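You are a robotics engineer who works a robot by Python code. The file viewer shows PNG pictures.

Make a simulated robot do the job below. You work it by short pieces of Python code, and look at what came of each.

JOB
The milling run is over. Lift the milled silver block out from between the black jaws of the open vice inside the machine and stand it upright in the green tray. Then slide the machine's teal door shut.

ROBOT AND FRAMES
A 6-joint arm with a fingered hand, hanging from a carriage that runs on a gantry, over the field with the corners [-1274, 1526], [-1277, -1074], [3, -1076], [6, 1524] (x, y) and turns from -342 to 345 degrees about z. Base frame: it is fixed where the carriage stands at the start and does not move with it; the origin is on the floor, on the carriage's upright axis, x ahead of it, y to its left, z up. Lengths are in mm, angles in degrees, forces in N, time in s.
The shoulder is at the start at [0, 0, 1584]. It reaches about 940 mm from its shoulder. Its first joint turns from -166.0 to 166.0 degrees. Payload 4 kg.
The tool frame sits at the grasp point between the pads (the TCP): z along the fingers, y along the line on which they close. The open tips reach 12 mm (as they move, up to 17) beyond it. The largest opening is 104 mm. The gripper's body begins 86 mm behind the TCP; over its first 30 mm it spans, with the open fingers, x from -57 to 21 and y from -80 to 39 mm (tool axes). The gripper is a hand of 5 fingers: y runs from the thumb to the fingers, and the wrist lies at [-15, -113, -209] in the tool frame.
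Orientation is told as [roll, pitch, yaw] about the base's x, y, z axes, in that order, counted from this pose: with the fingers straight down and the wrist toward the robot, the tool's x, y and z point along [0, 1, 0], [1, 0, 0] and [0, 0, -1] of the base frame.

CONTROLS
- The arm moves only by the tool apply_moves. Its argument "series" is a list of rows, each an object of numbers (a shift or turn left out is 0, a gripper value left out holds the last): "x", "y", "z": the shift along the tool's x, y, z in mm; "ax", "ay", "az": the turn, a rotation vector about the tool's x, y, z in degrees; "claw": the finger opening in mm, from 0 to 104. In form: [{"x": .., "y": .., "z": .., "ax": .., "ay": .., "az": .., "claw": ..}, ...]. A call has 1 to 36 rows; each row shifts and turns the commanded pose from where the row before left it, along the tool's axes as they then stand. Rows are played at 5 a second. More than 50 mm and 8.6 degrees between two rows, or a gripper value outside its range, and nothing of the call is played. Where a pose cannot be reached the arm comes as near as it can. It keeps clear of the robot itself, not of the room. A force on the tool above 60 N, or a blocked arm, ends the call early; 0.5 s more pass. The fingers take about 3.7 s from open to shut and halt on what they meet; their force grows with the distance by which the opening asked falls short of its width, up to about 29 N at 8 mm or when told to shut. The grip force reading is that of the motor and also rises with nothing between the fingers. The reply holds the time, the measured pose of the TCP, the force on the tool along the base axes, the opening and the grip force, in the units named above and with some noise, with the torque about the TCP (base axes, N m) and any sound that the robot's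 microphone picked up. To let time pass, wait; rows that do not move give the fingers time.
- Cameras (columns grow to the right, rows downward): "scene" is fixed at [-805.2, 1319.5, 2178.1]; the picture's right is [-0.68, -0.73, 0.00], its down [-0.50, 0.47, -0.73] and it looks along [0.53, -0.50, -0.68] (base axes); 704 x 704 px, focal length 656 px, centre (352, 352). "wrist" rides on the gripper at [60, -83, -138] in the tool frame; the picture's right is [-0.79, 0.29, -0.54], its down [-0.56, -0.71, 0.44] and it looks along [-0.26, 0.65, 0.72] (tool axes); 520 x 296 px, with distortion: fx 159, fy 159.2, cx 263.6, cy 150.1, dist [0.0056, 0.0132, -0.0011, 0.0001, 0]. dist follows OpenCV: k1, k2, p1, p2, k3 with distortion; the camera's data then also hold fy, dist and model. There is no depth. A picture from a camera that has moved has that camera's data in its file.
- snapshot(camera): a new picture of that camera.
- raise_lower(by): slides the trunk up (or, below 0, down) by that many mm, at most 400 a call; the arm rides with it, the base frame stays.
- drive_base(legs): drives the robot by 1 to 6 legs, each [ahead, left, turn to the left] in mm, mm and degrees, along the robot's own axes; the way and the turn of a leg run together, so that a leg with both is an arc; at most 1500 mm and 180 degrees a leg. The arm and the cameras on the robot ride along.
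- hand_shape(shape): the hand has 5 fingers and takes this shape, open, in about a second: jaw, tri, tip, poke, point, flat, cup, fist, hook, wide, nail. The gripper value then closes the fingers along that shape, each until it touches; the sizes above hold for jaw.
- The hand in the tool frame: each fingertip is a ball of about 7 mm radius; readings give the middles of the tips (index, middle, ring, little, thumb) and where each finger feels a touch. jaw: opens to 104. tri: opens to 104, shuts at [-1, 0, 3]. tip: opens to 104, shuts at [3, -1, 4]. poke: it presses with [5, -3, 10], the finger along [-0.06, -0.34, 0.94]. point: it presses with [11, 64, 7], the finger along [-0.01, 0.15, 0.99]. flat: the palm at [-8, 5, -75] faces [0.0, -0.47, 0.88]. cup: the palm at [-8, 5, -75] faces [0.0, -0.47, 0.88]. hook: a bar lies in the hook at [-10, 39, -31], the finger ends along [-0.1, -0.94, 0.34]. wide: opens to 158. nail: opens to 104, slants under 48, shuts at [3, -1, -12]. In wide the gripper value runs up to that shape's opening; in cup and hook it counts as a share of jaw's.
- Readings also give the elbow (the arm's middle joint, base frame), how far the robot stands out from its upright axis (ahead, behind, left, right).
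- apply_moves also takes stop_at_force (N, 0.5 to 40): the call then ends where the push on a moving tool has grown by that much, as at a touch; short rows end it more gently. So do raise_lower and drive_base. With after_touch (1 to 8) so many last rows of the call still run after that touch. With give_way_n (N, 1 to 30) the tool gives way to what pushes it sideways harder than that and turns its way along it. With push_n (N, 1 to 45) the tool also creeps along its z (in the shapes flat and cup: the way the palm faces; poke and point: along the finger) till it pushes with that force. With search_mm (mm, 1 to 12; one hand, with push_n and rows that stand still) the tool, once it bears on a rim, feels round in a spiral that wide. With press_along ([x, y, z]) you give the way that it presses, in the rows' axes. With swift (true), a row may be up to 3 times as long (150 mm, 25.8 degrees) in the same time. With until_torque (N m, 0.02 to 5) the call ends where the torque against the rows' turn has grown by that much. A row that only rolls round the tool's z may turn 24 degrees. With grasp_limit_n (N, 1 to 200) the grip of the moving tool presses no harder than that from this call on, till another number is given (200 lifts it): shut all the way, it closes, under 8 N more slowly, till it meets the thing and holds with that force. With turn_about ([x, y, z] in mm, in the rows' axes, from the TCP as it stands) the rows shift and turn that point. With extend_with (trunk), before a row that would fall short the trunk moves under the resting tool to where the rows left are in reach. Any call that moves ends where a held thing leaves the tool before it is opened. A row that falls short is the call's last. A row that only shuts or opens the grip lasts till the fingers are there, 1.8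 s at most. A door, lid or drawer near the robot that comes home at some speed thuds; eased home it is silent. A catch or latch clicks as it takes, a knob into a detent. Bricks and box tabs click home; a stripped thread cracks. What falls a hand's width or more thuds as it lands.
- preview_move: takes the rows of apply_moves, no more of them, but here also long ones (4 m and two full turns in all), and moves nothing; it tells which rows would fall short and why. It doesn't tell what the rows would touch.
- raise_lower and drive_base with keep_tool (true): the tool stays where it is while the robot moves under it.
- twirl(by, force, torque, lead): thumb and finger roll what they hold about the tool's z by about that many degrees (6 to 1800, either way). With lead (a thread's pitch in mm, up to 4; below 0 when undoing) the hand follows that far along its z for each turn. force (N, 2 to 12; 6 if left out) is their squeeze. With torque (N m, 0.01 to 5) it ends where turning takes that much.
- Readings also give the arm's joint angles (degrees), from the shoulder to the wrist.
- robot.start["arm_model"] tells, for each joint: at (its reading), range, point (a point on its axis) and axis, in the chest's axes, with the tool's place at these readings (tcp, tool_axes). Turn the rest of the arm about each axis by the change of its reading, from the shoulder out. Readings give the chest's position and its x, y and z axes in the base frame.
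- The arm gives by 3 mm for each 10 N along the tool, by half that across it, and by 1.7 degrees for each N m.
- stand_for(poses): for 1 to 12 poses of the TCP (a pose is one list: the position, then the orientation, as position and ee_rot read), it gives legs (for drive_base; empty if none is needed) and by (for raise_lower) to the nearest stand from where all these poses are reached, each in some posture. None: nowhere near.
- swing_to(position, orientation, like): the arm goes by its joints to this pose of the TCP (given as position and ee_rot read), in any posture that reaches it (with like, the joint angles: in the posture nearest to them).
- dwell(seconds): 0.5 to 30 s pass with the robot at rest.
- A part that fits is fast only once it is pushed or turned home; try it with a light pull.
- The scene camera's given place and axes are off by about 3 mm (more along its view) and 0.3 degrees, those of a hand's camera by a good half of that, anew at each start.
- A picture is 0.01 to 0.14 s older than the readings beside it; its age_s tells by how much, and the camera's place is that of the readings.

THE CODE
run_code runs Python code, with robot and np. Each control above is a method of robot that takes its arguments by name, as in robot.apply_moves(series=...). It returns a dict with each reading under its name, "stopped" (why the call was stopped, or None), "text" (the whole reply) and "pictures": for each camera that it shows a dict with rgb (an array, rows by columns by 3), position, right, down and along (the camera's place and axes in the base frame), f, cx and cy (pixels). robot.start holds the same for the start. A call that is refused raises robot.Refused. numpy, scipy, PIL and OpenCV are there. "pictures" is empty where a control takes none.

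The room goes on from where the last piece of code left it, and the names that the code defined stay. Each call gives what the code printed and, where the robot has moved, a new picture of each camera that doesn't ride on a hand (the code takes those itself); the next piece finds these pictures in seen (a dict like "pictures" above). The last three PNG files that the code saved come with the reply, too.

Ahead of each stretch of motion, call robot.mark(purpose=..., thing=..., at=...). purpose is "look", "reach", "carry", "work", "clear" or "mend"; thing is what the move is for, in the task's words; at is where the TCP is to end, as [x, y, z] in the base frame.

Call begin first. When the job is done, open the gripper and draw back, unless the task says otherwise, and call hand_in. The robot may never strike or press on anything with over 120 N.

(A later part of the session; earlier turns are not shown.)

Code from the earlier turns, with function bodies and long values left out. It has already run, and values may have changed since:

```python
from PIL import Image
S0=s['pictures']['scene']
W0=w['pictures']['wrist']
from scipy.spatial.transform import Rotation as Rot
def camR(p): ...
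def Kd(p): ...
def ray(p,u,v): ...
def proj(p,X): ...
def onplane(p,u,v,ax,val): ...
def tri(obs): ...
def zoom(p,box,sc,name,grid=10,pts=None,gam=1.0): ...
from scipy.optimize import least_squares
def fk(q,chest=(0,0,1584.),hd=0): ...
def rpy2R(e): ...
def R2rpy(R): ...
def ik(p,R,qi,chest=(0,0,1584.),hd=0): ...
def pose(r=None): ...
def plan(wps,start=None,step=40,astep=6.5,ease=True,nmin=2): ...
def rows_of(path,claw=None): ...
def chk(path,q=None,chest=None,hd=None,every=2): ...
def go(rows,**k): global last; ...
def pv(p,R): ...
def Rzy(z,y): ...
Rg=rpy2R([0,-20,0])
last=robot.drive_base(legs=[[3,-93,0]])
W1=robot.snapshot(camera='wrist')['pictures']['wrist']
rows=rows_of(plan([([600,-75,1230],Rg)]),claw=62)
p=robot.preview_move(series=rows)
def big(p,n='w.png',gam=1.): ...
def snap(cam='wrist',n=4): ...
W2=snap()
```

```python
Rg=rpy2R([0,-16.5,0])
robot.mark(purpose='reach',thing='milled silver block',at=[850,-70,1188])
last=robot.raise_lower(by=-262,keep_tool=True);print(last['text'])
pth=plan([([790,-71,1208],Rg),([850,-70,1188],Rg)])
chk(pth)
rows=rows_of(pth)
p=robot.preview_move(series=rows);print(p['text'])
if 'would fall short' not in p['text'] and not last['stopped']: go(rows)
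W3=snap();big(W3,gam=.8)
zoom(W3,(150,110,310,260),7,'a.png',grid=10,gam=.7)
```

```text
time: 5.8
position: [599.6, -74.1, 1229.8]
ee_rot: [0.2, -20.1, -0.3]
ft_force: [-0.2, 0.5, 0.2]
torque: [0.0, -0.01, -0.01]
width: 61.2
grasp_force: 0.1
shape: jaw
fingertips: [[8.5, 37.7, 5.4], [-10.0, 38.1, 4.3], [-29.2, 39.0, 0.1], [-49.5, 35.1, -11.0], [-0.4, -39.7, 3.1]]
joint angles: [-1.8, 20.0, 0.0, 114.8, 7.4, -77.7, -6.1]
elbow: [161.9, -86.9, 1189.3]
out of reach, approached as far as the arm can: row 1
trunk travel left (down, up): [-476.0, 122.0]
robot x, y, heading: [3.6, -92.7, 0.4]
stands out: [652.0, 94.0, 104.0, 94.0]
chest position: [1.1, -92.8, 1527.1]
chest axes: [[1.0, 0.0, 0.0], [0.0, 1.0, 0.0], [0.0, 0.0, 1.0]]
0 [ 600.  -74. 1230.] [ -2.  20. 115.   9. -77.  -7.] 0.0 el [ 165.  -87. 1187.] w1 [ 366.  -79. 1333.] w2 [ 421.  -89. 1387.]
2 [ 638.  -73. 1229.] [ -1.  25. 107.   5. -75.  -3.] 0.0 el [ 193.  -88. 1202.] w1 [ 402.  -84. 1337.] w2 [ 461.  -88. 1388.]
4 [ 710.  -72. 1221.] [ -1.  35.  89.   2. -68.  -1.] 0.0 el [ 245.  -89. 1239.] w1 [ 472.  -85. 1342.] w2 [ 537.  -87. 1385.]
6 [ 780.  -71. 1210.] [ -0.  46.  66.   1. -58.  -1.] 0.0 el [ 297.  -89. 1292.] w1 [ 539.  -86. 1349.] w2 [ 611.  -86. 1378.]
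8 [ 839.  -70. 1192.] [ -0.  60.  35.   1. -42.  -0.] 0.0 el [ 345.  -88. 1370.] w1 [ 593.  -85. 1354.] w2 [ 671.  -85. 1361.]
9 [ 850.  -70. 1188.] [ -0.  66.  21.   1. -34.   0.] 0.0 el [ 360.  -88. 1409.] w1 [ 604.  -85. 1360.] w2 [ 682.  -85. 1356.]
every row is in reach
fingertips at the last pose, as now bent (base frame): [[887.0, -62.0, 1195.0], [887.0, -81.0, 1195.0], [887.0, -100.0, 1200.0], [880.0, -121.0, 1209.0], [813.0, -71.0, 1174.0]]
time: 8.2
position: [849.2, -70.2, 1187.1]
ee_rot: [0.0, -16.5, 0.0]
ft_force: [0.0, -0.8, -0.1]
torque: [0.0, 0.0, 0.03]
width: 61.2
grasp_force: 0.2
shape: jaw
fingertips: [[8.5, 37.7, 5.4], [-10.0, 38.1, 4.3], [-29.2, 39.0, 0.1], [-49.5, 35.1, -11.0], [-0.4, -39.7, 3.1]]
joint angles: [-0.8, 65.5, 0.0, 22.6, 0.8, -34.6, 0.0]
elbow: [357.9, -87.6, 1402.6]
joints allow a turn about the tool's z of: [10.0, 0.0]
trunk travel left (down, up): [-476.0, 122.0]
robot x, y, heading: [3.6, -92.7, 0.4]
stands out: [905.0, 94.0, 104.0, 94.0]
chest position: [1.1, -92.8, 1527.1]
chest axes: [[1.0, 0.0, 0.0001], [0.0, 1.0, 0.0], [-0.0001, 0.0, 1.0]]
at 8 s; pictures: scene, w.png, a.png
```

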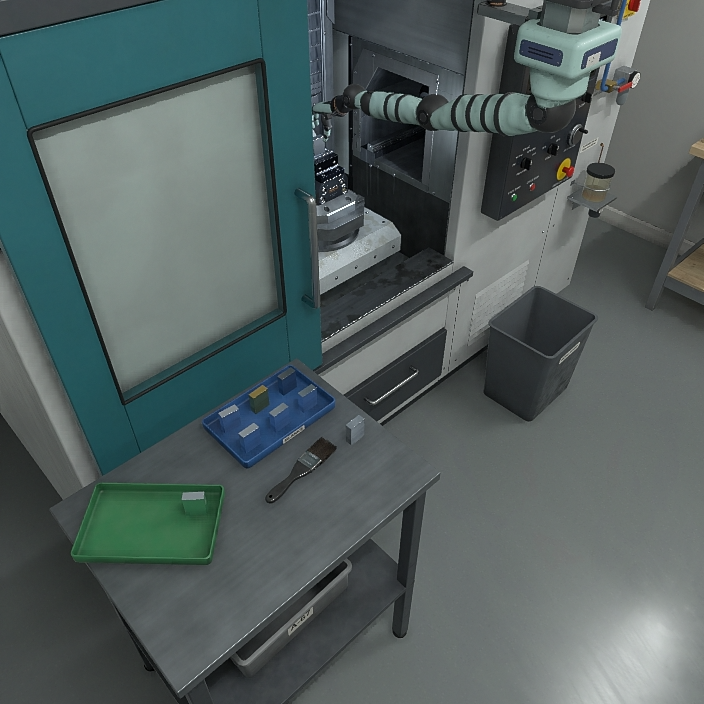

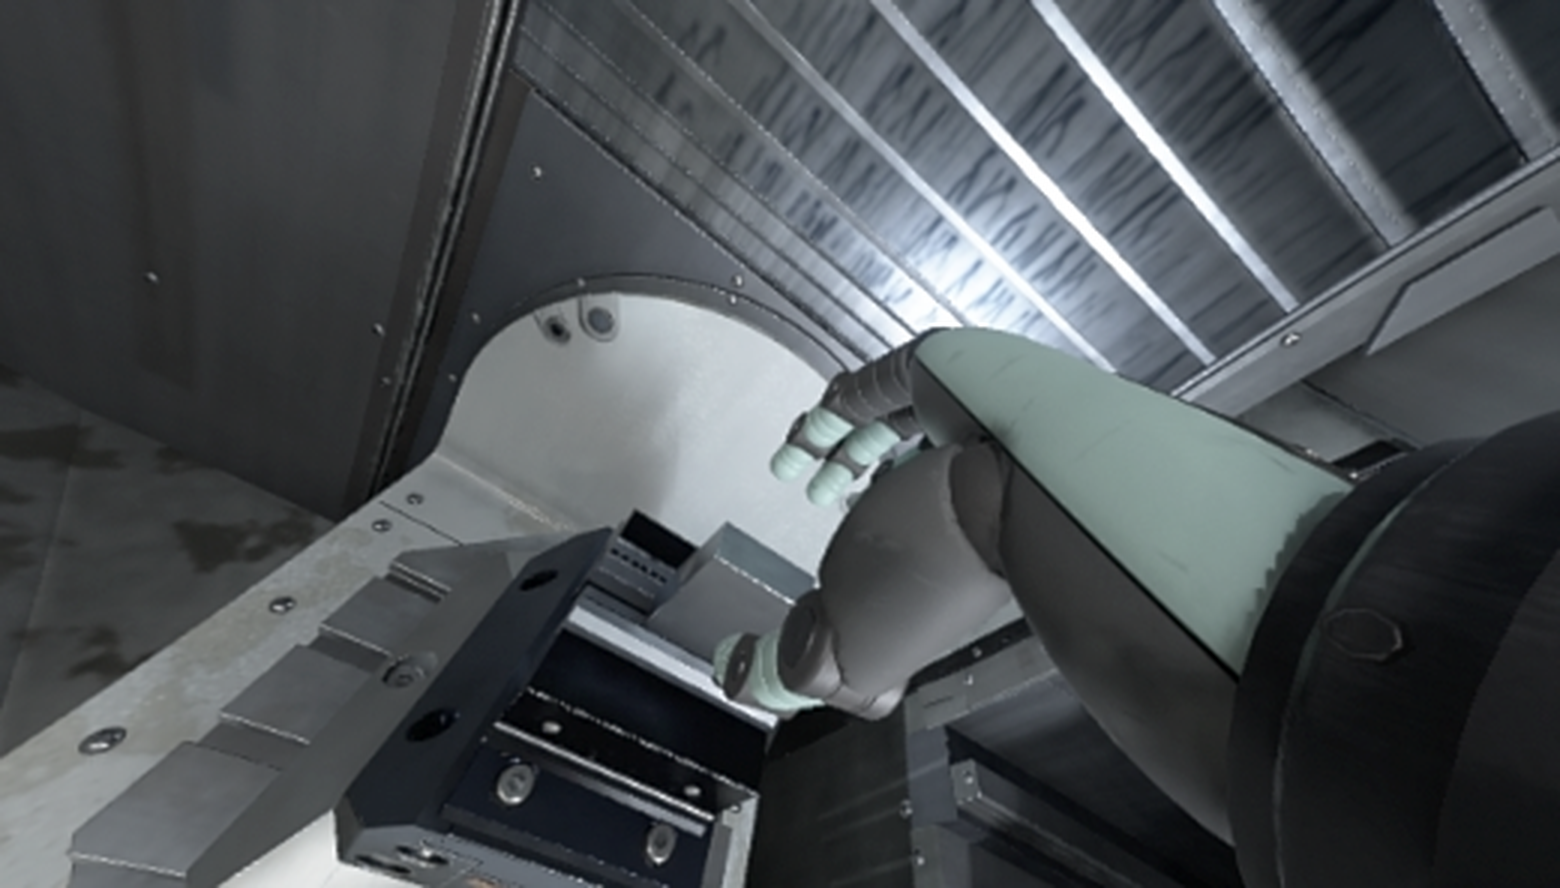

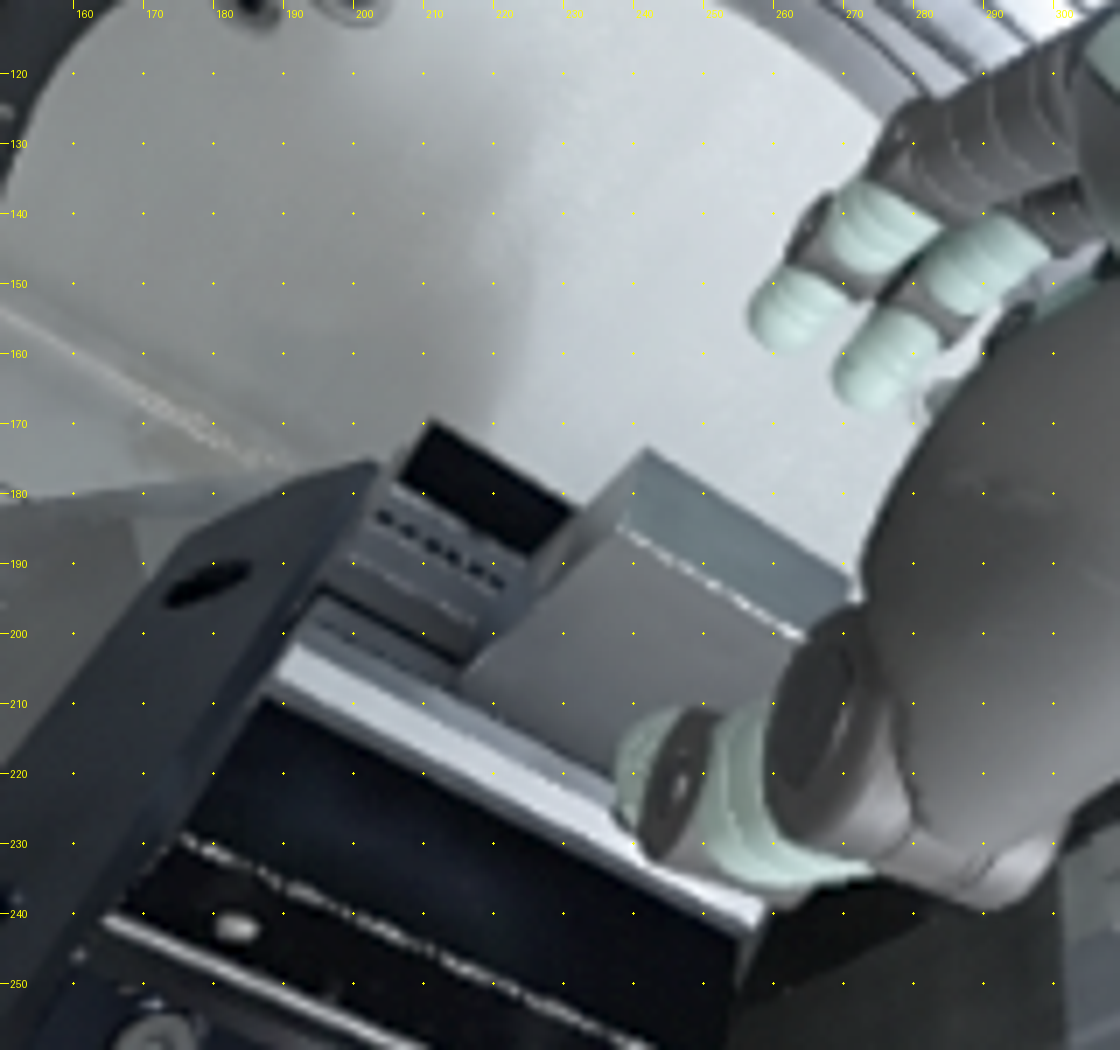

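```python
print('screwL',tri([(W0,404.6,93.2),(W1,386.1,71.9),(W2,223.6,152.4),(W3,183.3,242.1)]))
print('top L front',tri([(W0,443,65.3),(W1,424.4,40.6),(W2,248.3,124.5),(W3,237.3,184.5)]))
print('top L back',tri([(W0,440.3,63),(W1,422.6,38.6),(W2,249.7,122.2),(W3,242,173.2)]))
print('rear jaw back L',tri([(W2,231.6,127.4),(W3,211,169.3)]))
for z in (1160,1162):
  for n,(u,v) in dict(lf=(237.3,184.5),lb=(242,173.2),f2=(263,200),b2=(271,192)).items(): print(n,onplane(W3,u,v,2,z).round(1))
print('low L',onplane(W3,214.5,207.5,0,856))
for n,(u,v) in dict(rj_back=(211,169.3),rj_front=(205.8,178),fj_back=(192.5,201),fj_front=(188,207)).items(): print(n,onplane(W3,u,v,2,1103).round(1))
p,R=pose();print(proj(W3,p+np.array(last['fingertips'])@R.T))
for z in (1400,1360,1340,1320):
  for th in (15,16,17): chk([(np.array([866,-70,1137.]),rpy2R([0,-th,0]))],q=[0,75,0,35,0,-50,0],chest=(1.1,-92.8,z),hd=0)
```

```text
screwL (array([ 813.8,  -43.4, 1075.2]), [0.6, 1.5, 1.2, 0.4])
top L front (array([ 854.3,  -53.9, 1161.5]), [0.7, 2.2, 1.9, 0.4])
top L back (array([ 873. ,  -54.8, 1161.9]), [0.7, 2.1, 1.4, 0.3])
rear jaw back L (array([ 912.4,  -24.8, 1096.9]), [0.8, 0.8])
lf [ 855.4  -54.7 1160. ]
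lb [ 875.4  -55.6 1160. ]
f2 [ 855.4  -92.3 1160. ]
b2 [ 874.6 -102.7 1160. ]
lf [ 853.5  -54.  1162. ]
lb [ 873.3  -54.9 1162. ]
f2 [ 853.6  -91.1 1162. ]
b2 [ 872.5 -101.3 1162. ]
low L [ 856.          -55.55759014 1098.90462768]
rj_back [ 906.9  -25.1 1103. ]
rj_front [ 887.6  -25.1 1103. ]
fj_back [ 847.2  -25.8 1103. ]
fj_front [ 838.   -24.9 1103. ]
[[262.48705296 154.97798761]
 [274.73420143 162.50966591]
 [288.54409464 168.85854405]
 [306.1610434  176.855823  ]
 [246.74250132 220.82297138]]
0 [ 866.  -70. 1137.] [ -1.  77.  12.   1. -37.   0.] 2.4 el [ 376.  -88. 1351.] w1 [ 621.  -85. 1310.] w2 [ 699.  -85. 1309.]
0 [ 866.  -70. 1137.] [ -1.  77.  12.   1. -36.   0.] 0.3 el [ 376.  -88. 1350.] w1 [ 621.  -85. 1308.] w2 [ 699.  -85. 1307.]
0 [ 866.  -70. 1137.] [ -1.  72.  21.   1. -39.  -0.] 0.0 el [ 371.  -88. 1322.] w1 [ 618.  -85. 1299.] w2 [ 696.  -85. 1304.]
0 [ 866.  -70. 1137.] [ -1.  77.  18.   1. -44.  -0.] 0.0 el [ 376.  -88. 1315.] w1 [ 625.  -85. 1302.] w2 [ 702.  -85. 1310.]
0 [ 866.  -70. 1137.] [ -1.  74.  24.   1. -46.  -0.] 0.0 el [ 373.  -88. 1295.] w1 [ 622.  -85. 1295.] w2 [ 699.  -85. 1307.]
0 [ 866.  -70. 1137.] [ -1.  72.  28.   1. -46.  -0.] 0.0 el [ 371.  -88. 1283.] w1 [ 619.  -85. 1290.] w2 [ 696.  -85. 1304.]
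0 [ 866.  -70. 1137.] [ -1.  78.  21.   1. -47.  -0.] 0.0 el [ 376.  -88. 1297.] w1 [ 625.  -85. 1298.] w2 [ 702.  -85. 1310.]
0 [ 866.  -70. 1137.] [ -1.  75.  26.   1. -48.  -0.] 0.0 el [ 374.  -88. 1281.] w1 [ 623.  -85. 1292.] w2 [ 699.  -85. 1307.]
0 [ 866.  -70. 1137.] [ -1.  73.  29.   1. -49.  -0.] 0.0 el [ 372.  -88. 1269.] w1 [ 620.  -85. 1287.] w2 [ 696.  -85. 1304.]
0 [ 866.  -70. 1137.] [ -1.  79.  22.   1. -49.  -0.] 0.0 el [ 377.  -88. 1284.] w1 [ 626.  -85. 1295.] w2 [ 702.  -85. 1310.]
0 [ 866.  -70. 1137.] [ -1.  76.  27.   1. -50.  -0.] 0.0 el [ 375.  -88. 1269.] w1 [ 623.  -85. 1289.] w2 [ 699.  -85. 1307.]
0 [ 866.  -70. 1137.] [ -1.  75.  30.   1. -51.  -0.] 0.0 el [ 374.  -88. 1257.] w1 [ 621.  -85. 1284.] w2 [ 696.  -85. 1304.]
at 8 s; pictures: none, as the robot has not moved
```

```python
Rg=rpy2R([0,-15,0]);G=np.array([863.2,-71,1141])
robot.mark(purpose='reach',thing='milled silver block',at=G.tolist())
last=robot.raise_lower(by=-180,keep_tool=True);print(last['text'])
pth=plan([([859,-71,1168],Rg),(G,Rg)],step=14)
rows=rows_of(pth,claw=48)
p=robot.preview_move(series=rows);print(p['text'])
if 'would fall short' not in p['text'] and not last['stopped']: go(rows,stop_at_force=5)
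W4=snap()
zoom(W4,(170,100,330,250),7,'a.png',grid=10,gam=.7)
```

```text
time: 11.5
position: [849.8, -69.4, 1188.9]
ee_rot: [0.0, -16.5, 0.0]
ft_force: [0.3, 0.8, 0.1]
torque: [0.03, 0.0, -0.01]
width: 61.2
grasp_force: 0.0
shape: jaw
fingertips: [[8.5, 37.7, 5.4], [-10.0, 38.1, 4.3], [-29.2, 39.0, 0.1], [-49.5, 35.1, -11.0], [-0.4, -39.7, 3.1]]
joint angles: [-0.8, 71.7, 0.0, 41.9, 1.4, -60.1, -0.7]
elbow: [368.4, -89.3, 1261.3]
trunk travel left (down, up): [-296.0, 302.0]
robot x, y, heading: [3.6, -92.7, 0.4]
stands out: [906.0, 94.0, 104.0, 94.0]
chest position: [0.8, -92.1, 1344.1]
chest axes: [[1.0, 0.0, 0.0001], [0.0, 1.0, 0.0], [-0.0001, 0.0, 1.0]]
every row is in reach
fingertips at the last pose, as now bent (base frame): [[901.0, -63.0, 1146.0], [901.0, -82.0, 1146.0], [901.0, -101.0, 1150.0], [894.0, -122.0, 1160.0], [826.0, -72.0, 1127.0]]
time: 14.1
position: [862.8, -71.5, 1138.5]
ee_rot: [-0.2, -15.0, 0.0]
ft_force: [0.4, -0.1, 0.5]
torque: [-0.02, 0.03, 0.0]
width: 47.6
grasp_force: 0.1
shape: jaw
fingertips: [[7.4, 31.0, 4.2], [-10.3, 30.8, 3.9], [-29.3, 32.2, 0.3], [-50.4, 31.9, -11.8], [-0.5, -31.9, 3.0]]
joint angles: [-0.7, 75.2, 0.0, 26.1, 0.9, -49.3, -0.3]
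elbow: [373.6, -90.9, 1287.2]
joints allow a turn about the tool's z of: [10.0, -10.0]
trunk travel left (down, up): [-296.0, 302.0]
robot x, y, heading: [3.6, -92.7, 0.4]
stands out: [917.0, 94.0, 104.0, 94.0]
chest position: [0.7, -92.1, 1344.1]
chest axes: [[1.0, 0.0, 0.0], [0.0, 1.0, 0.0], [0.0, 0.0, 1.0]]
at 14 s; pictures: scene, a.png
```

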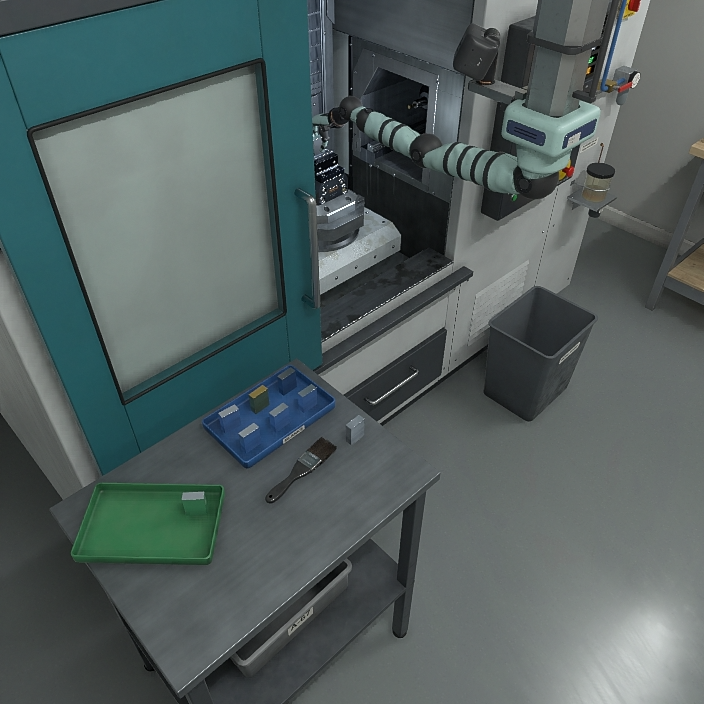

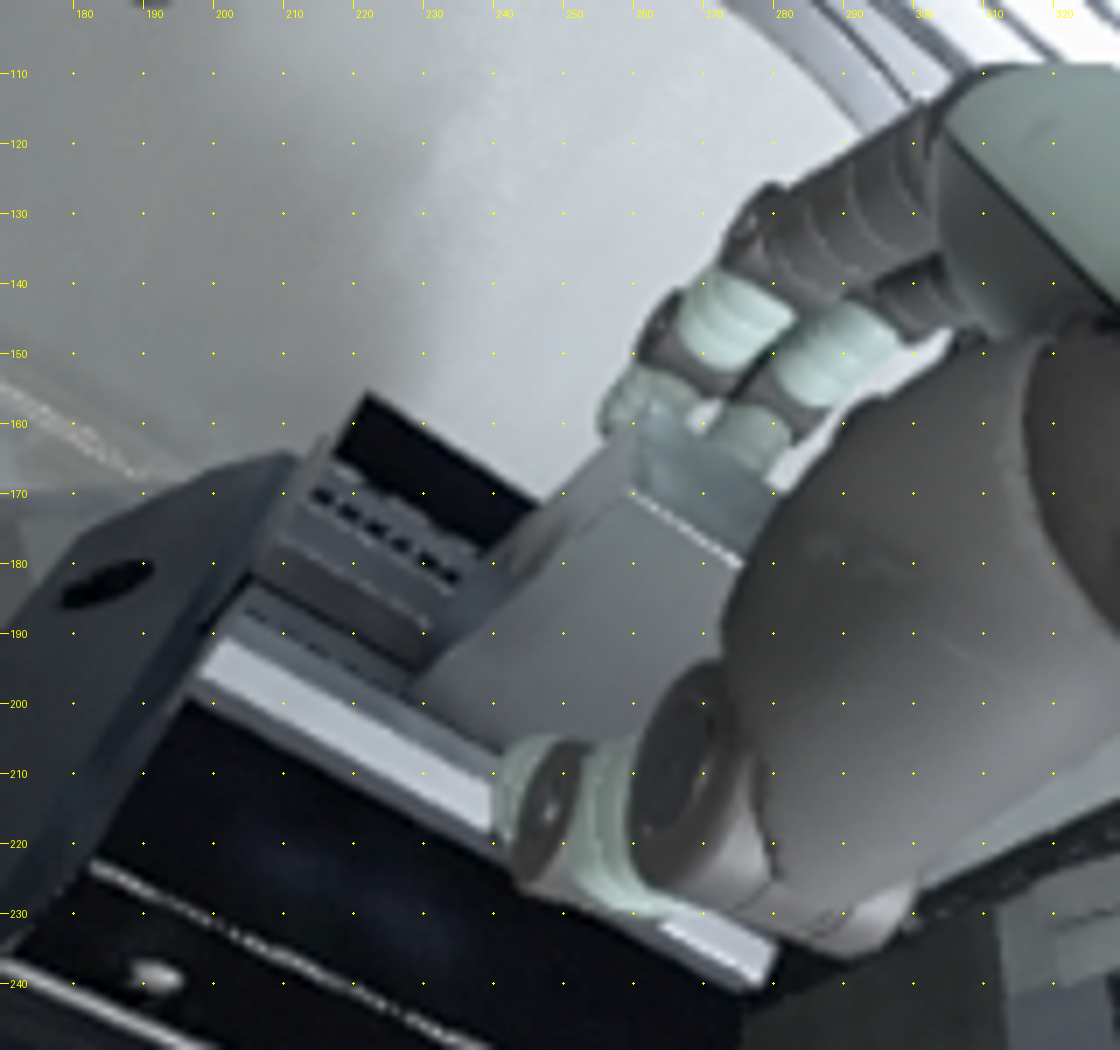

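```python
print(onplane(W4,259.3,169.3,2,1161.5),onplane(W4,261.5,158,2,1161.5))
print(tri([(W3,237.3,184.5),(W4,259.3,169.3)]))
robot.mark(purpose='reach',thing='milled silver block',at=last['position'])
go([dict(claw=0),{},{}],grasp_limit_n=12)
W5=snap()
zoom(W5,(170,100,330,250),7,'a.png',grid=10,gam=.7)
```

```text
[ 853.83134637  -56.3831272  1161.5       ] [ 870.25526394  -55.84124837 1161.5       ]
(array([ 849.5,  -53.6, 1165.6]), [1.0, 1.0])
time: 16.2
position: [862.8, -71.4, 1139.0]
ee_rot: [-0.1, -15.0, 0.0]
ft_force: [-0.4, -0.4, 1.5]
mean force: [0.08, 0.07, 0.17]
torque: [0.02, 0.01, -0.01]
width: 12.6
grasp_force: 11.4
shape: jaw
fingertips: [[7.5, 11.5, 3.8], [-10.4, 13.3, 4.3], [-26.6, 14.6, 0.0], [-45.1, 8.3, -12.6], [-0.6, -18.2, 3.3]]
touch: [[6.9, 8.2, 2.8], [-10.1, 8.5, 3.7], [-26.7, 7.9, -0.5], -, [-0.3, -12.5, 3.7]]
joint angles: [-0.7, 75.3, 0.0, 26.1, 0.9, -49.4, -0.3]
elbow: [373.6, -90.9, 1287.2]
joints allow a turn about the tool's z of: [10.0, -10.0]
trunk travel left (down, up): [-296.0, 302.0]
robot x, y, heading: [3.6, -92.7, 0.4]
stands out: [906.0, 94.0, 104.0, 94.0]
chest position: [0.7, -92.1, 1344.1]
chest axes: [[1.0, 0.0, 0.0], [0.0, 1.0, 0.0], [0.0, 0.0, 1.0]]
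at 16 s; pictures: scene, a.png
```

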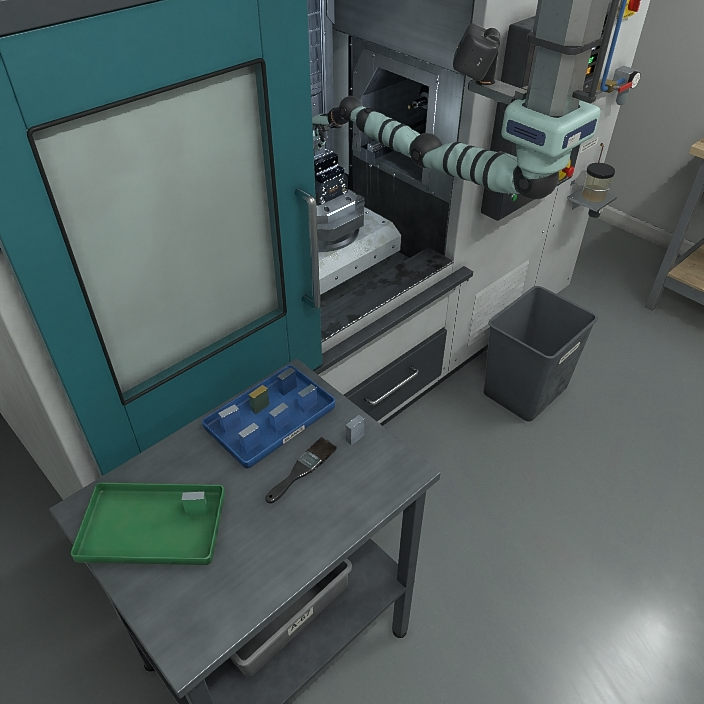

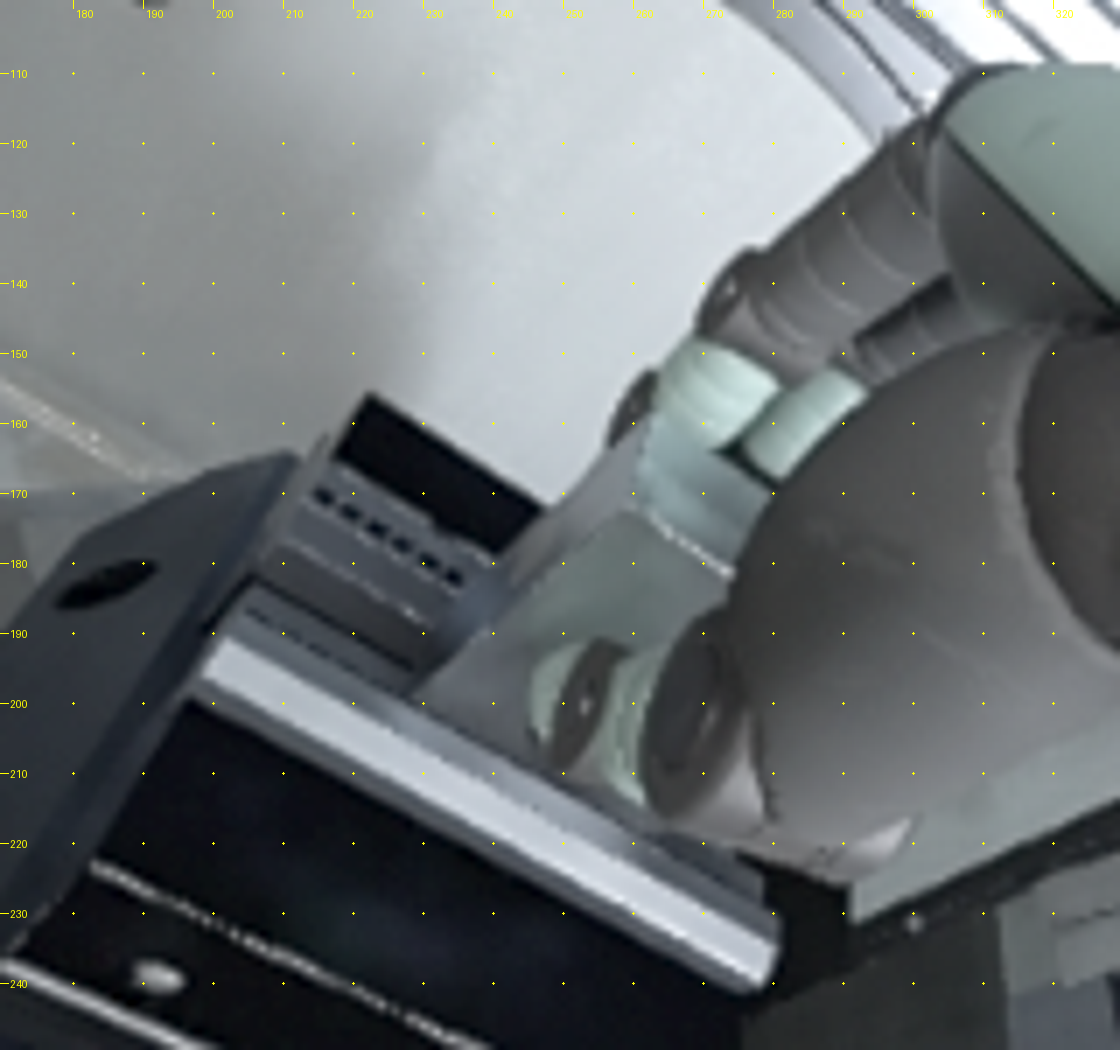

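```python
p,R=pose();Gp,GR=p.copy(),R.copy()
robot.mark(purpose='carry',thing='milled silver block',at=(p+[0,0,55]).tolist())
go(rows_of(plan([(p+[0,0,55],R)],step=14)),stop_at_force=15)
W6=snap()
zoom(W6,(170,100,330,250),7,'a.png',grid=10,gam=.7)
S1=snap('scene');zoom(S1,(290,90,370,180),10,'b.png',gam=.7)
```

```text
time: 18.9
position: [862.7, -71.8, 1195.1]
ee_rot: [-0.2, -15.0, 0.0]
ft_force: [0.1, 0.6, -1.2]
torque: [0.02, 0.01, 0.02]
width: 12.7
grasp_force: 11.8
shape: jaw
fingertips: [[7.5, 11.5, 3.8], [-10.2, 12.5, 4.4], [-26.9, 12.6, 0.4], [-45.1, 8.3, -12.6], [-0.6, -18.2, 3.3]]
touch: [[7.3, 8.3, 3.6], [-9.4, 6.7, 3.1], [-27.2, 7.8, -0.7], -, [0.6, -13.0, 3.9]]
joint angles: [-0.6, 79.4, 0.0, 26.9, 1.0, -54.2, -0.4]
elbow: [377.4, -88.5, 1311.2]
joints allow a turn about the tool's z of: [10.0, -10.0]
trunk travel left (down, up): [-296.0, 302.0]
robot x, y, heading: [3.6, -92.7, 0.4]
stands out: [905.0, 94.0, 104.0, 94.0]
chest position: [0.5, -92.1, 1344.1]
chest axes: [[1.0, 0.0, -0.0002], [0.0, 1.0, 0.0], [0.0002, 0.0, 1.0]]
at 19 s; pictures: scene, a.png, b.png
```

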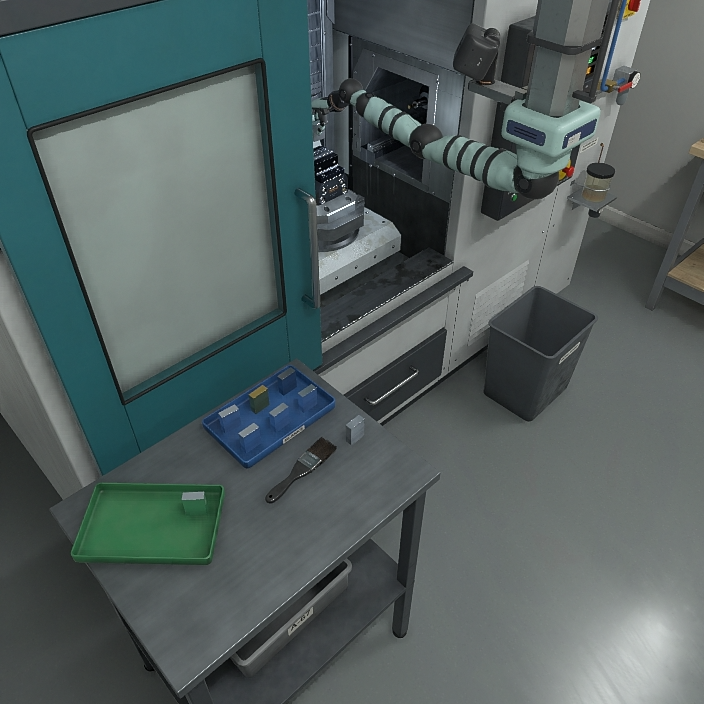

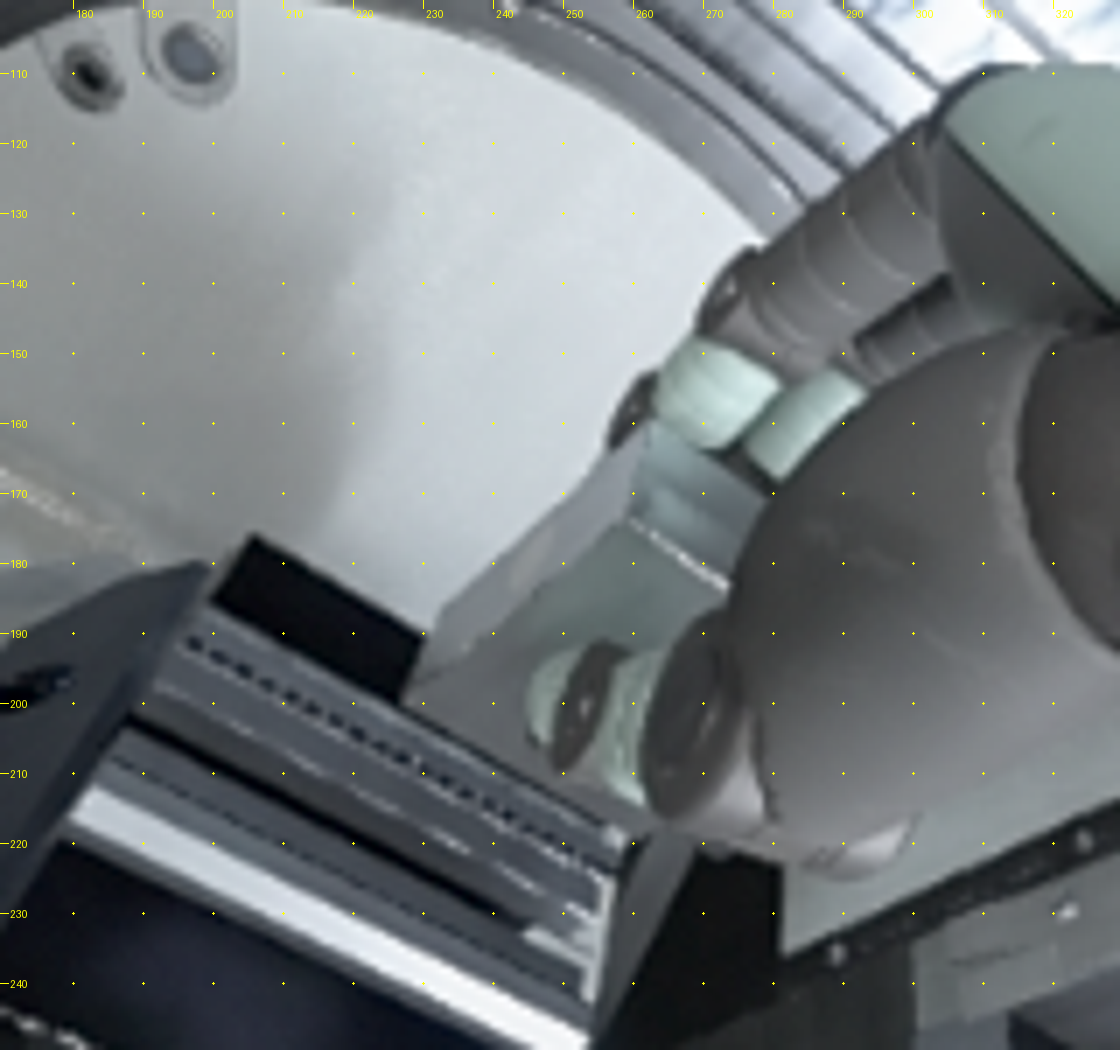

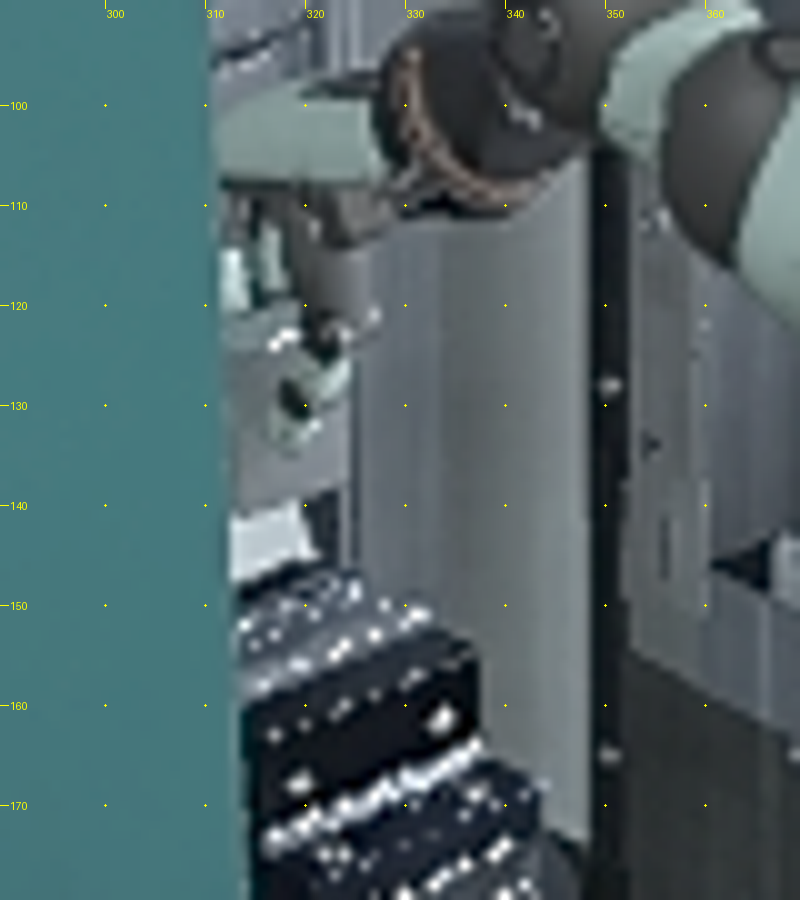

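```python
def fitblock(Wp,r,obs,dims=(49,19.5,63),free=True):
    p,R=pose(r)
    # block frame: a along tool x (left +), b along tool y (back +), c along tool z (down +); origin at centre
    def corners(x):
        Rb=Rot.from_rotvec(np.radians(x[3:6])).as_matrix();d=np.array([dims[0],dims[1],x[6]])
        return {k:x[:3]+Rb@(np.array(k)*d/2) for k in [(a,b,c) for a in(1,-1) for b in(1,-1) for c in(1,-1)]},Rb
    def f(x):
        C,Rb=corners(x);e=[]
        for k,uv in obs.items(): e+=list((proj(Wp,p+R@C[k])[0]-uv)/.6)
        e+=[(x[0]+7.5)/1.0,(x[6]-dims[2])/3,(Rb[:,1]@(np.array([-3,-2.9,3.5])-x[:3]))/1.0,x[4]/1.5]
        return e
    s=least_squares(f,[-7,-3,10,10,0,0,dims[2]]);C,Rb=corners(s.x)
    print('fit',s.x.round(1),'res',np.round(s.fun,1));print('block down axis in base',(R@Rb[:,2]).round(3),'bottom centre in tool',(s.x[:3]+Rb[:,2]*s.x[6]/2).round(1))
    return s.x,[proj(Wp,p+R@c)[0] for c in C.values()]
xb,pts=fitblock(W6,last,{(1,-1,-1):(258.8,173.3),(1,1,-1):(261.7,160.2),(1,-1,1):(226.5,200.2),(1,1,1):(232.5,186.5)})
zoom(W6,(210,140,300,230),12,'a.png',grid=5,gam=.7,pts=pts)
p,R=pose()
for tgt in ([700,-72,1195],[650,-72,1150],[600,-72,1100],[620,-72,1060],[560,-72,1060]):
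    pth=plan([([760,-72,1195],R),(tgt,R)]);chk(pth[-1:])
    print(robot.preview_move(series=rows_of(pth))['text'].split('\n')[0])
```

```text
fit [-9.3 -4.3  8.2 12.4  0.8 -0.2 60.2] res [-0.8  0.4  0.5 -1.1  0.1  0.  -0.6 -0.  -1.8 -0.9  0.4  0.6]
block down axis in base [ 0.044  0.011 -0.999] bottom centre in tool [ -8.8 -10.8  37.6]
0 [ 700.  -72. 1195.] [  0.  50.  93.  -5. -91.   5.] 0.0 el [ 312.  -92. 1131.] w1 [ 490.  -93. 1305.] w2 [ 536.  -86. 1368.]
would fall short: row 7 (row 7: joint 4 at its end (1 is at the shoulder); short by 5.0 mm and 0.0 degrees; another posture of the arm reaches the last pose; with extend_with the robot looks for a place from which the rows are in reach)
0 [ 650.  -72. 1150.] [  0.  40. 105.  -4. -93.   4.] 0.0 el [ 270.  -92. 1079.] w1 [ 442.  -92. 1259.] w2 [ 486.  -86. 1323.]
would fall short: row 6, 7, 8 (row 6: joint 4 at its end (1 is at the shoulder); short by 13.0 mm and 0.0 degrees; another posture of the arm reaches the last pose; with extend_with the robot looks for a place from which the rows are in reach)
0 [ 600.  -72. 1100.] [  0.  29. 115.  -4. -92.   4.] 0.0 el [ 215.  -92. 1033.] w1 [ 390.  -92. 1210.] w2 [ 436.  -86. 1273.]
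would fall short: row 6, 7, 8, 9 (row 6: joint 4 at its end (1 is at the shoulder); short by 7.0 mm and 0.0 degrees; another posture of the arm reaches the last pose; with extend_with the robot looks for a place from which the rows are in reach)
0 [ 620.  -72. 1060.] [  7.  31. 107. -51. -83.  47.] 0.0 el [ 224. -119. 1041.] w1 [ 416. -143. 1197.] w2 [ 456.  -86. 1233.]
would fall short: row 7 (row 7: joint 4 at its end (1 is at the shoulder); short by 20.0 mm and 0.0 degrees; another posture of the arm reaches the last pose; with extend_with the robot looks for a place from which the rows are in reach)
0 [ 560.  -72. 1060.] [  1.  20. 121.  -6. -89.   5.] 0.0 el [ 164.  -93. 1004.] w1 [ 348.  -94. 1172.] w2 [ 396.  -86. 1233.]
would fall short: row 6, 7, 8, 9, 10 (row 6: joint 4 at its end (1 is at the shoulder); short by 18.0 mm and 0.0 degrees; another posture of the arm reaches the last pose; with extend_with the robot looks for a place from which the rows are in reach)
at 19 s; pictures: scene, a.png
```

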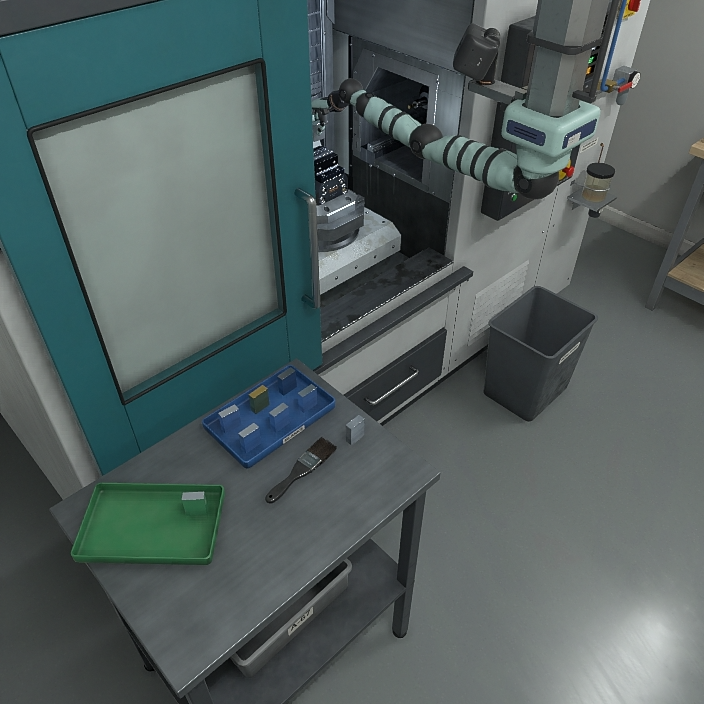

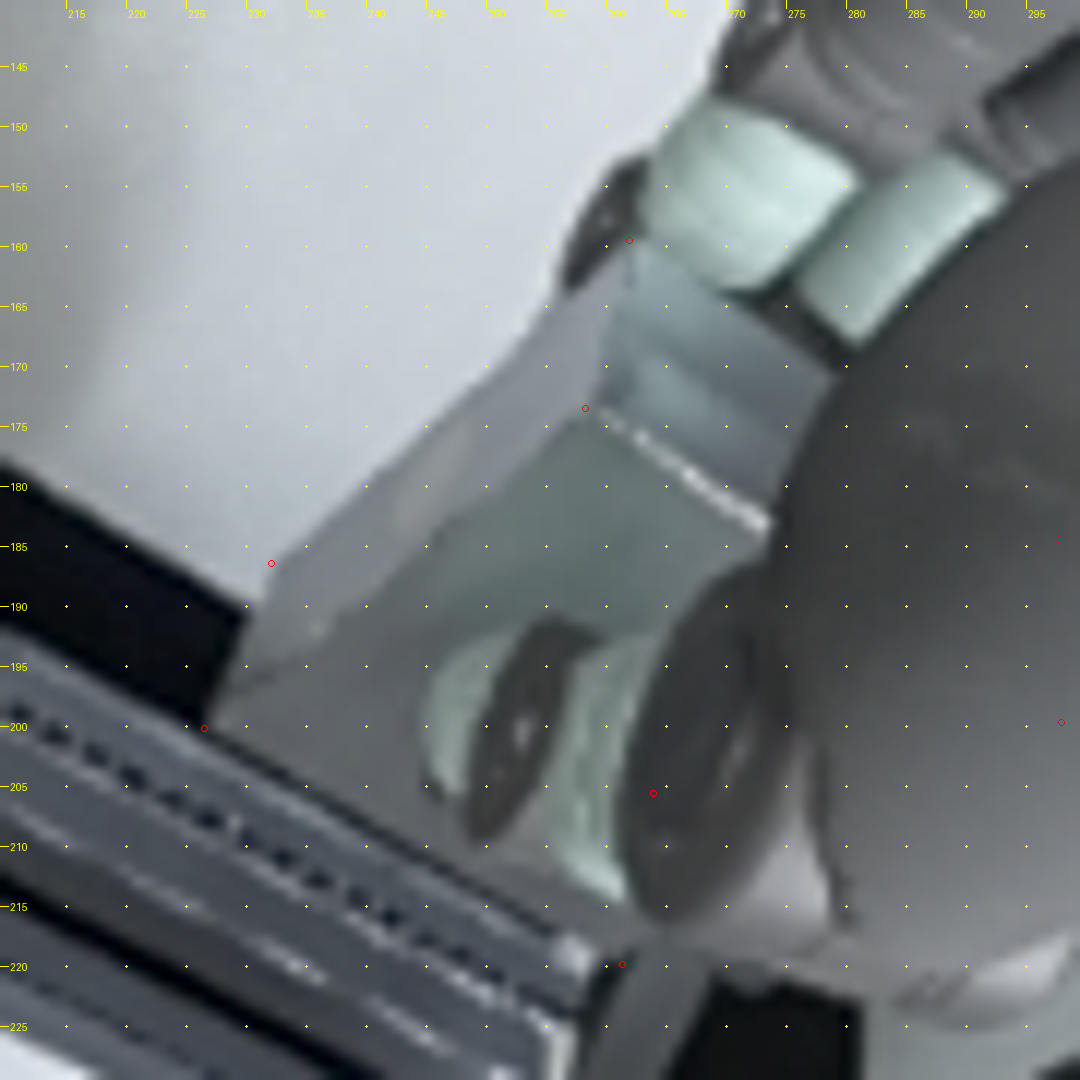

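```python
def leg(a,b):
    th=np.radians(b[2]-a[2]);m=np.radians(a[2])+th/2;k=np.sinc(th/2/np.pi)
    d=np.array(b[:2])-np.array(a[:2]);c,s=np.cos(m),np.sin(m)
    return [float((c*d[0]+s*d[1])/k),float((-s*d[0]+c*d[1])/k),float(b[2]-a[2])]
robot.mark(purpose='carry',thing='milled silver block',at=[112,1118,1185])
p,R=pose()
pth=plan([([772,-73,1185],rpy2R([0,-14,0]))],step=30);chk(pth)
rows=rows_of(pth);t=robot.preview_move(series=rows)['text'];print(t)
assert 'would fall short' not in t
go(rows)
assert not last['stopped']
a=last['robot x, y, heading'];off=np.array(last['position'][:2])-a[:2]
h=np.radians(30);off2=np.array([[np.cos(h),-np.sin(h)],[np.sin(h),np.cos(h)]])@off
b=[-600,110,a[2]];c=[112-off2[0],1118-off2[1],a[2]+30]
legs=[leg(a,b),leg(b,c)];print(c,legs)
last=robot.drive_base(legs=legs);print(last['text'])
W7=snap();big(W7,gam=.8)
```

```text
0 [ 863.  -72. 1195.] [ -0.  80.  26.   1. -54.  -1.] 0.0 el [ 377.  -88. 1315.] w1 [ 624.  -85. 1346.] w2 [ 699.  -86. 1368.]
2 [ 840.  -72. 1193.] [ -0.  71.  44.   1. -64.  -1.] 0.0 el [ 369.  -88. 1259.] w1 [ 606.  -85. 1332.] w2 [ 677.  -87. 1366.]
4 [ 795.  -73. 1188.] [ -0.  62.  64.   2. -75.  -2.] 0.0 el [ 350.  -88. 1201.] w1 [ 571.  -85. 1316.] w2 [ 633.  -88. 1362.]
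6 [ 772.  -73. 1185.] [ -0.  58.  72.   4. -79.  -3.] 0.0 el [ 340.  -87. 1179.] w1 [ 552.  -84. 1310.] w2 [ 611.  -88. 1361.]
every row is in reach
fingertips at the last pose, as now bent (base frame): [[785.0, -66.0, 1184.0], [785.0, -83.0, 1184.0], [785.0, -100.0, 1188.0], [778.0, -118.0, 1198.0], [756.0, -73.0, 1177.0]]
time: 20.6
position: [772.2, -75.0, 1184.4]
ee_rot: [0.0, -14.1, -0.1]
ft_force: [-0.1, -1.2, -2.3]
torque: [0.0, 0.05, -0.04]
width: 12.7
grasp_force: 11.6
shape: jaw
fingertips: [[7.5, 11.5, 3.8], [-10.3, 12.7, 3.9], [-26.9, 12.6, 0.4], [-45.1, 8.3, -12.6], [0.9, -17.9, 3.7]]
touch: [[6.8, 8.4, 2.9], [-9.8, 6.3, 3.5], [-27.3, 8.3, -1.0], -, [1.1, -13.1, 3.9]]
joint angles: [-1.0, 58.3, 0.0, 72.0, 4.7, -79.2, -3.9]
elbow: [340.7, -87.0, 1181.1]
joints allow a turn about the tool's z of: [0.0, 0.0]
trunk travel left (down, up): [-296.0, 302.0]
robot x, y, heading: [3.6, -92.7, 0.4]
stands out: [816.0, 94.0, 104.0, 94.0]
chest position: [0.6, -92.1, 1344.1]
chest axes: [[1.0, 0.0, -0.0001], [0.0, 1.0, 0.0], [0.0001, 0.0, 1.0]]
[np.float64(-544.7771253487197), np.float64(718.3713503530155), 30.4] [[-602.1701892313795, 206.9089490598331, 0.0], [217.27027356924035, 578.4483475432603, 30.0]]
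time: 27.2
position: [116.0, 1126.8, 1186.2]
ee_rot: [-0.1, -14.0, 30.2]
ft_force: [0.3, -0.3, -1.9]
torque: [0.04, 0.03, 0.01]
width: 12.6
grasp_force: 11.4
shape: jaw
fingertips: [[7.5, 11.5, 3.8], [-10.3, 12.7, 3.9], [-26.9, 12.6, 0.4], [-45.1, 8.3, -12.6], [0.9, -17.9, 3.7]]
touch: [[6.4, 7.7, 2.9], [-9.8, 7.3, 3.0], [-27.9, 6.3, -0.7], -, [1.3, -13.4, 3.8]]
joint angles: [-1.1, 58.4, 0.0, 71.9, 5.0, -79.3, -4.2]
elbow: [-250.6, 897.8, 1181.7]
trunk travel left (down, up): [-295.0, 303.0]
robot x, y, heading: [-539.3, 718.9, 30.4]
stands out: [816.0, 94.0, 104.0, 94.0]
chest position: [-541.3, 721.8, 1345.3]
chest axes: [[0.8638, 0.5039, -0.0001], [-0.5039, 0.8638, -0.0001], [0.0001, 0.0002, 1.0]]
at 27 s; pictures: scene, w.png
```

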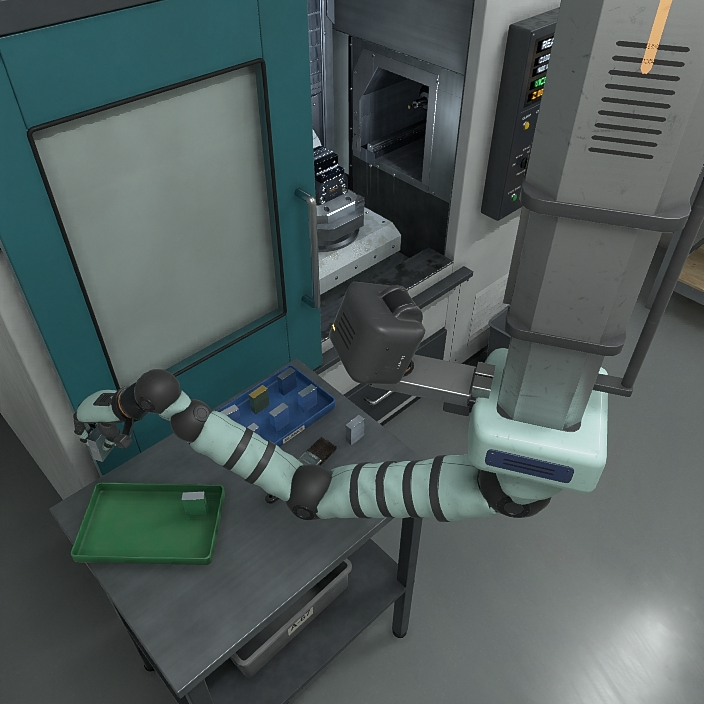

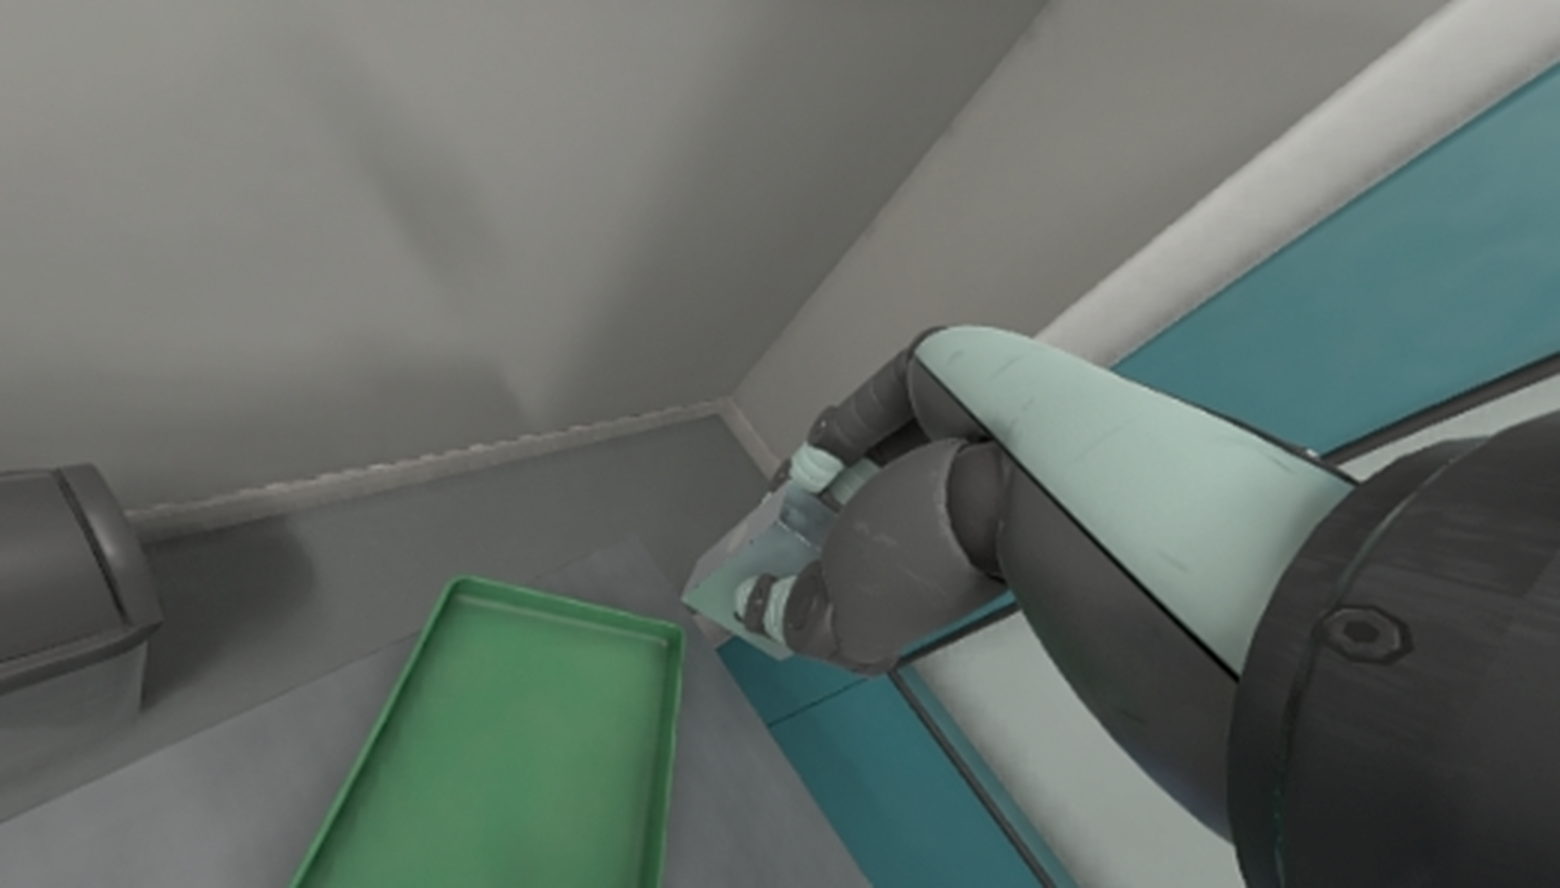

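```python
S2=snap('scene')
zoom(W7,(135,150,285,235),9,'a.png',grid=5,gam=.7)
zoom(S2,(40,380,140,575),6,'b.png',grid=10,gam=.7)
```

```text
at 27 s; pictures: a.png, b.png
```

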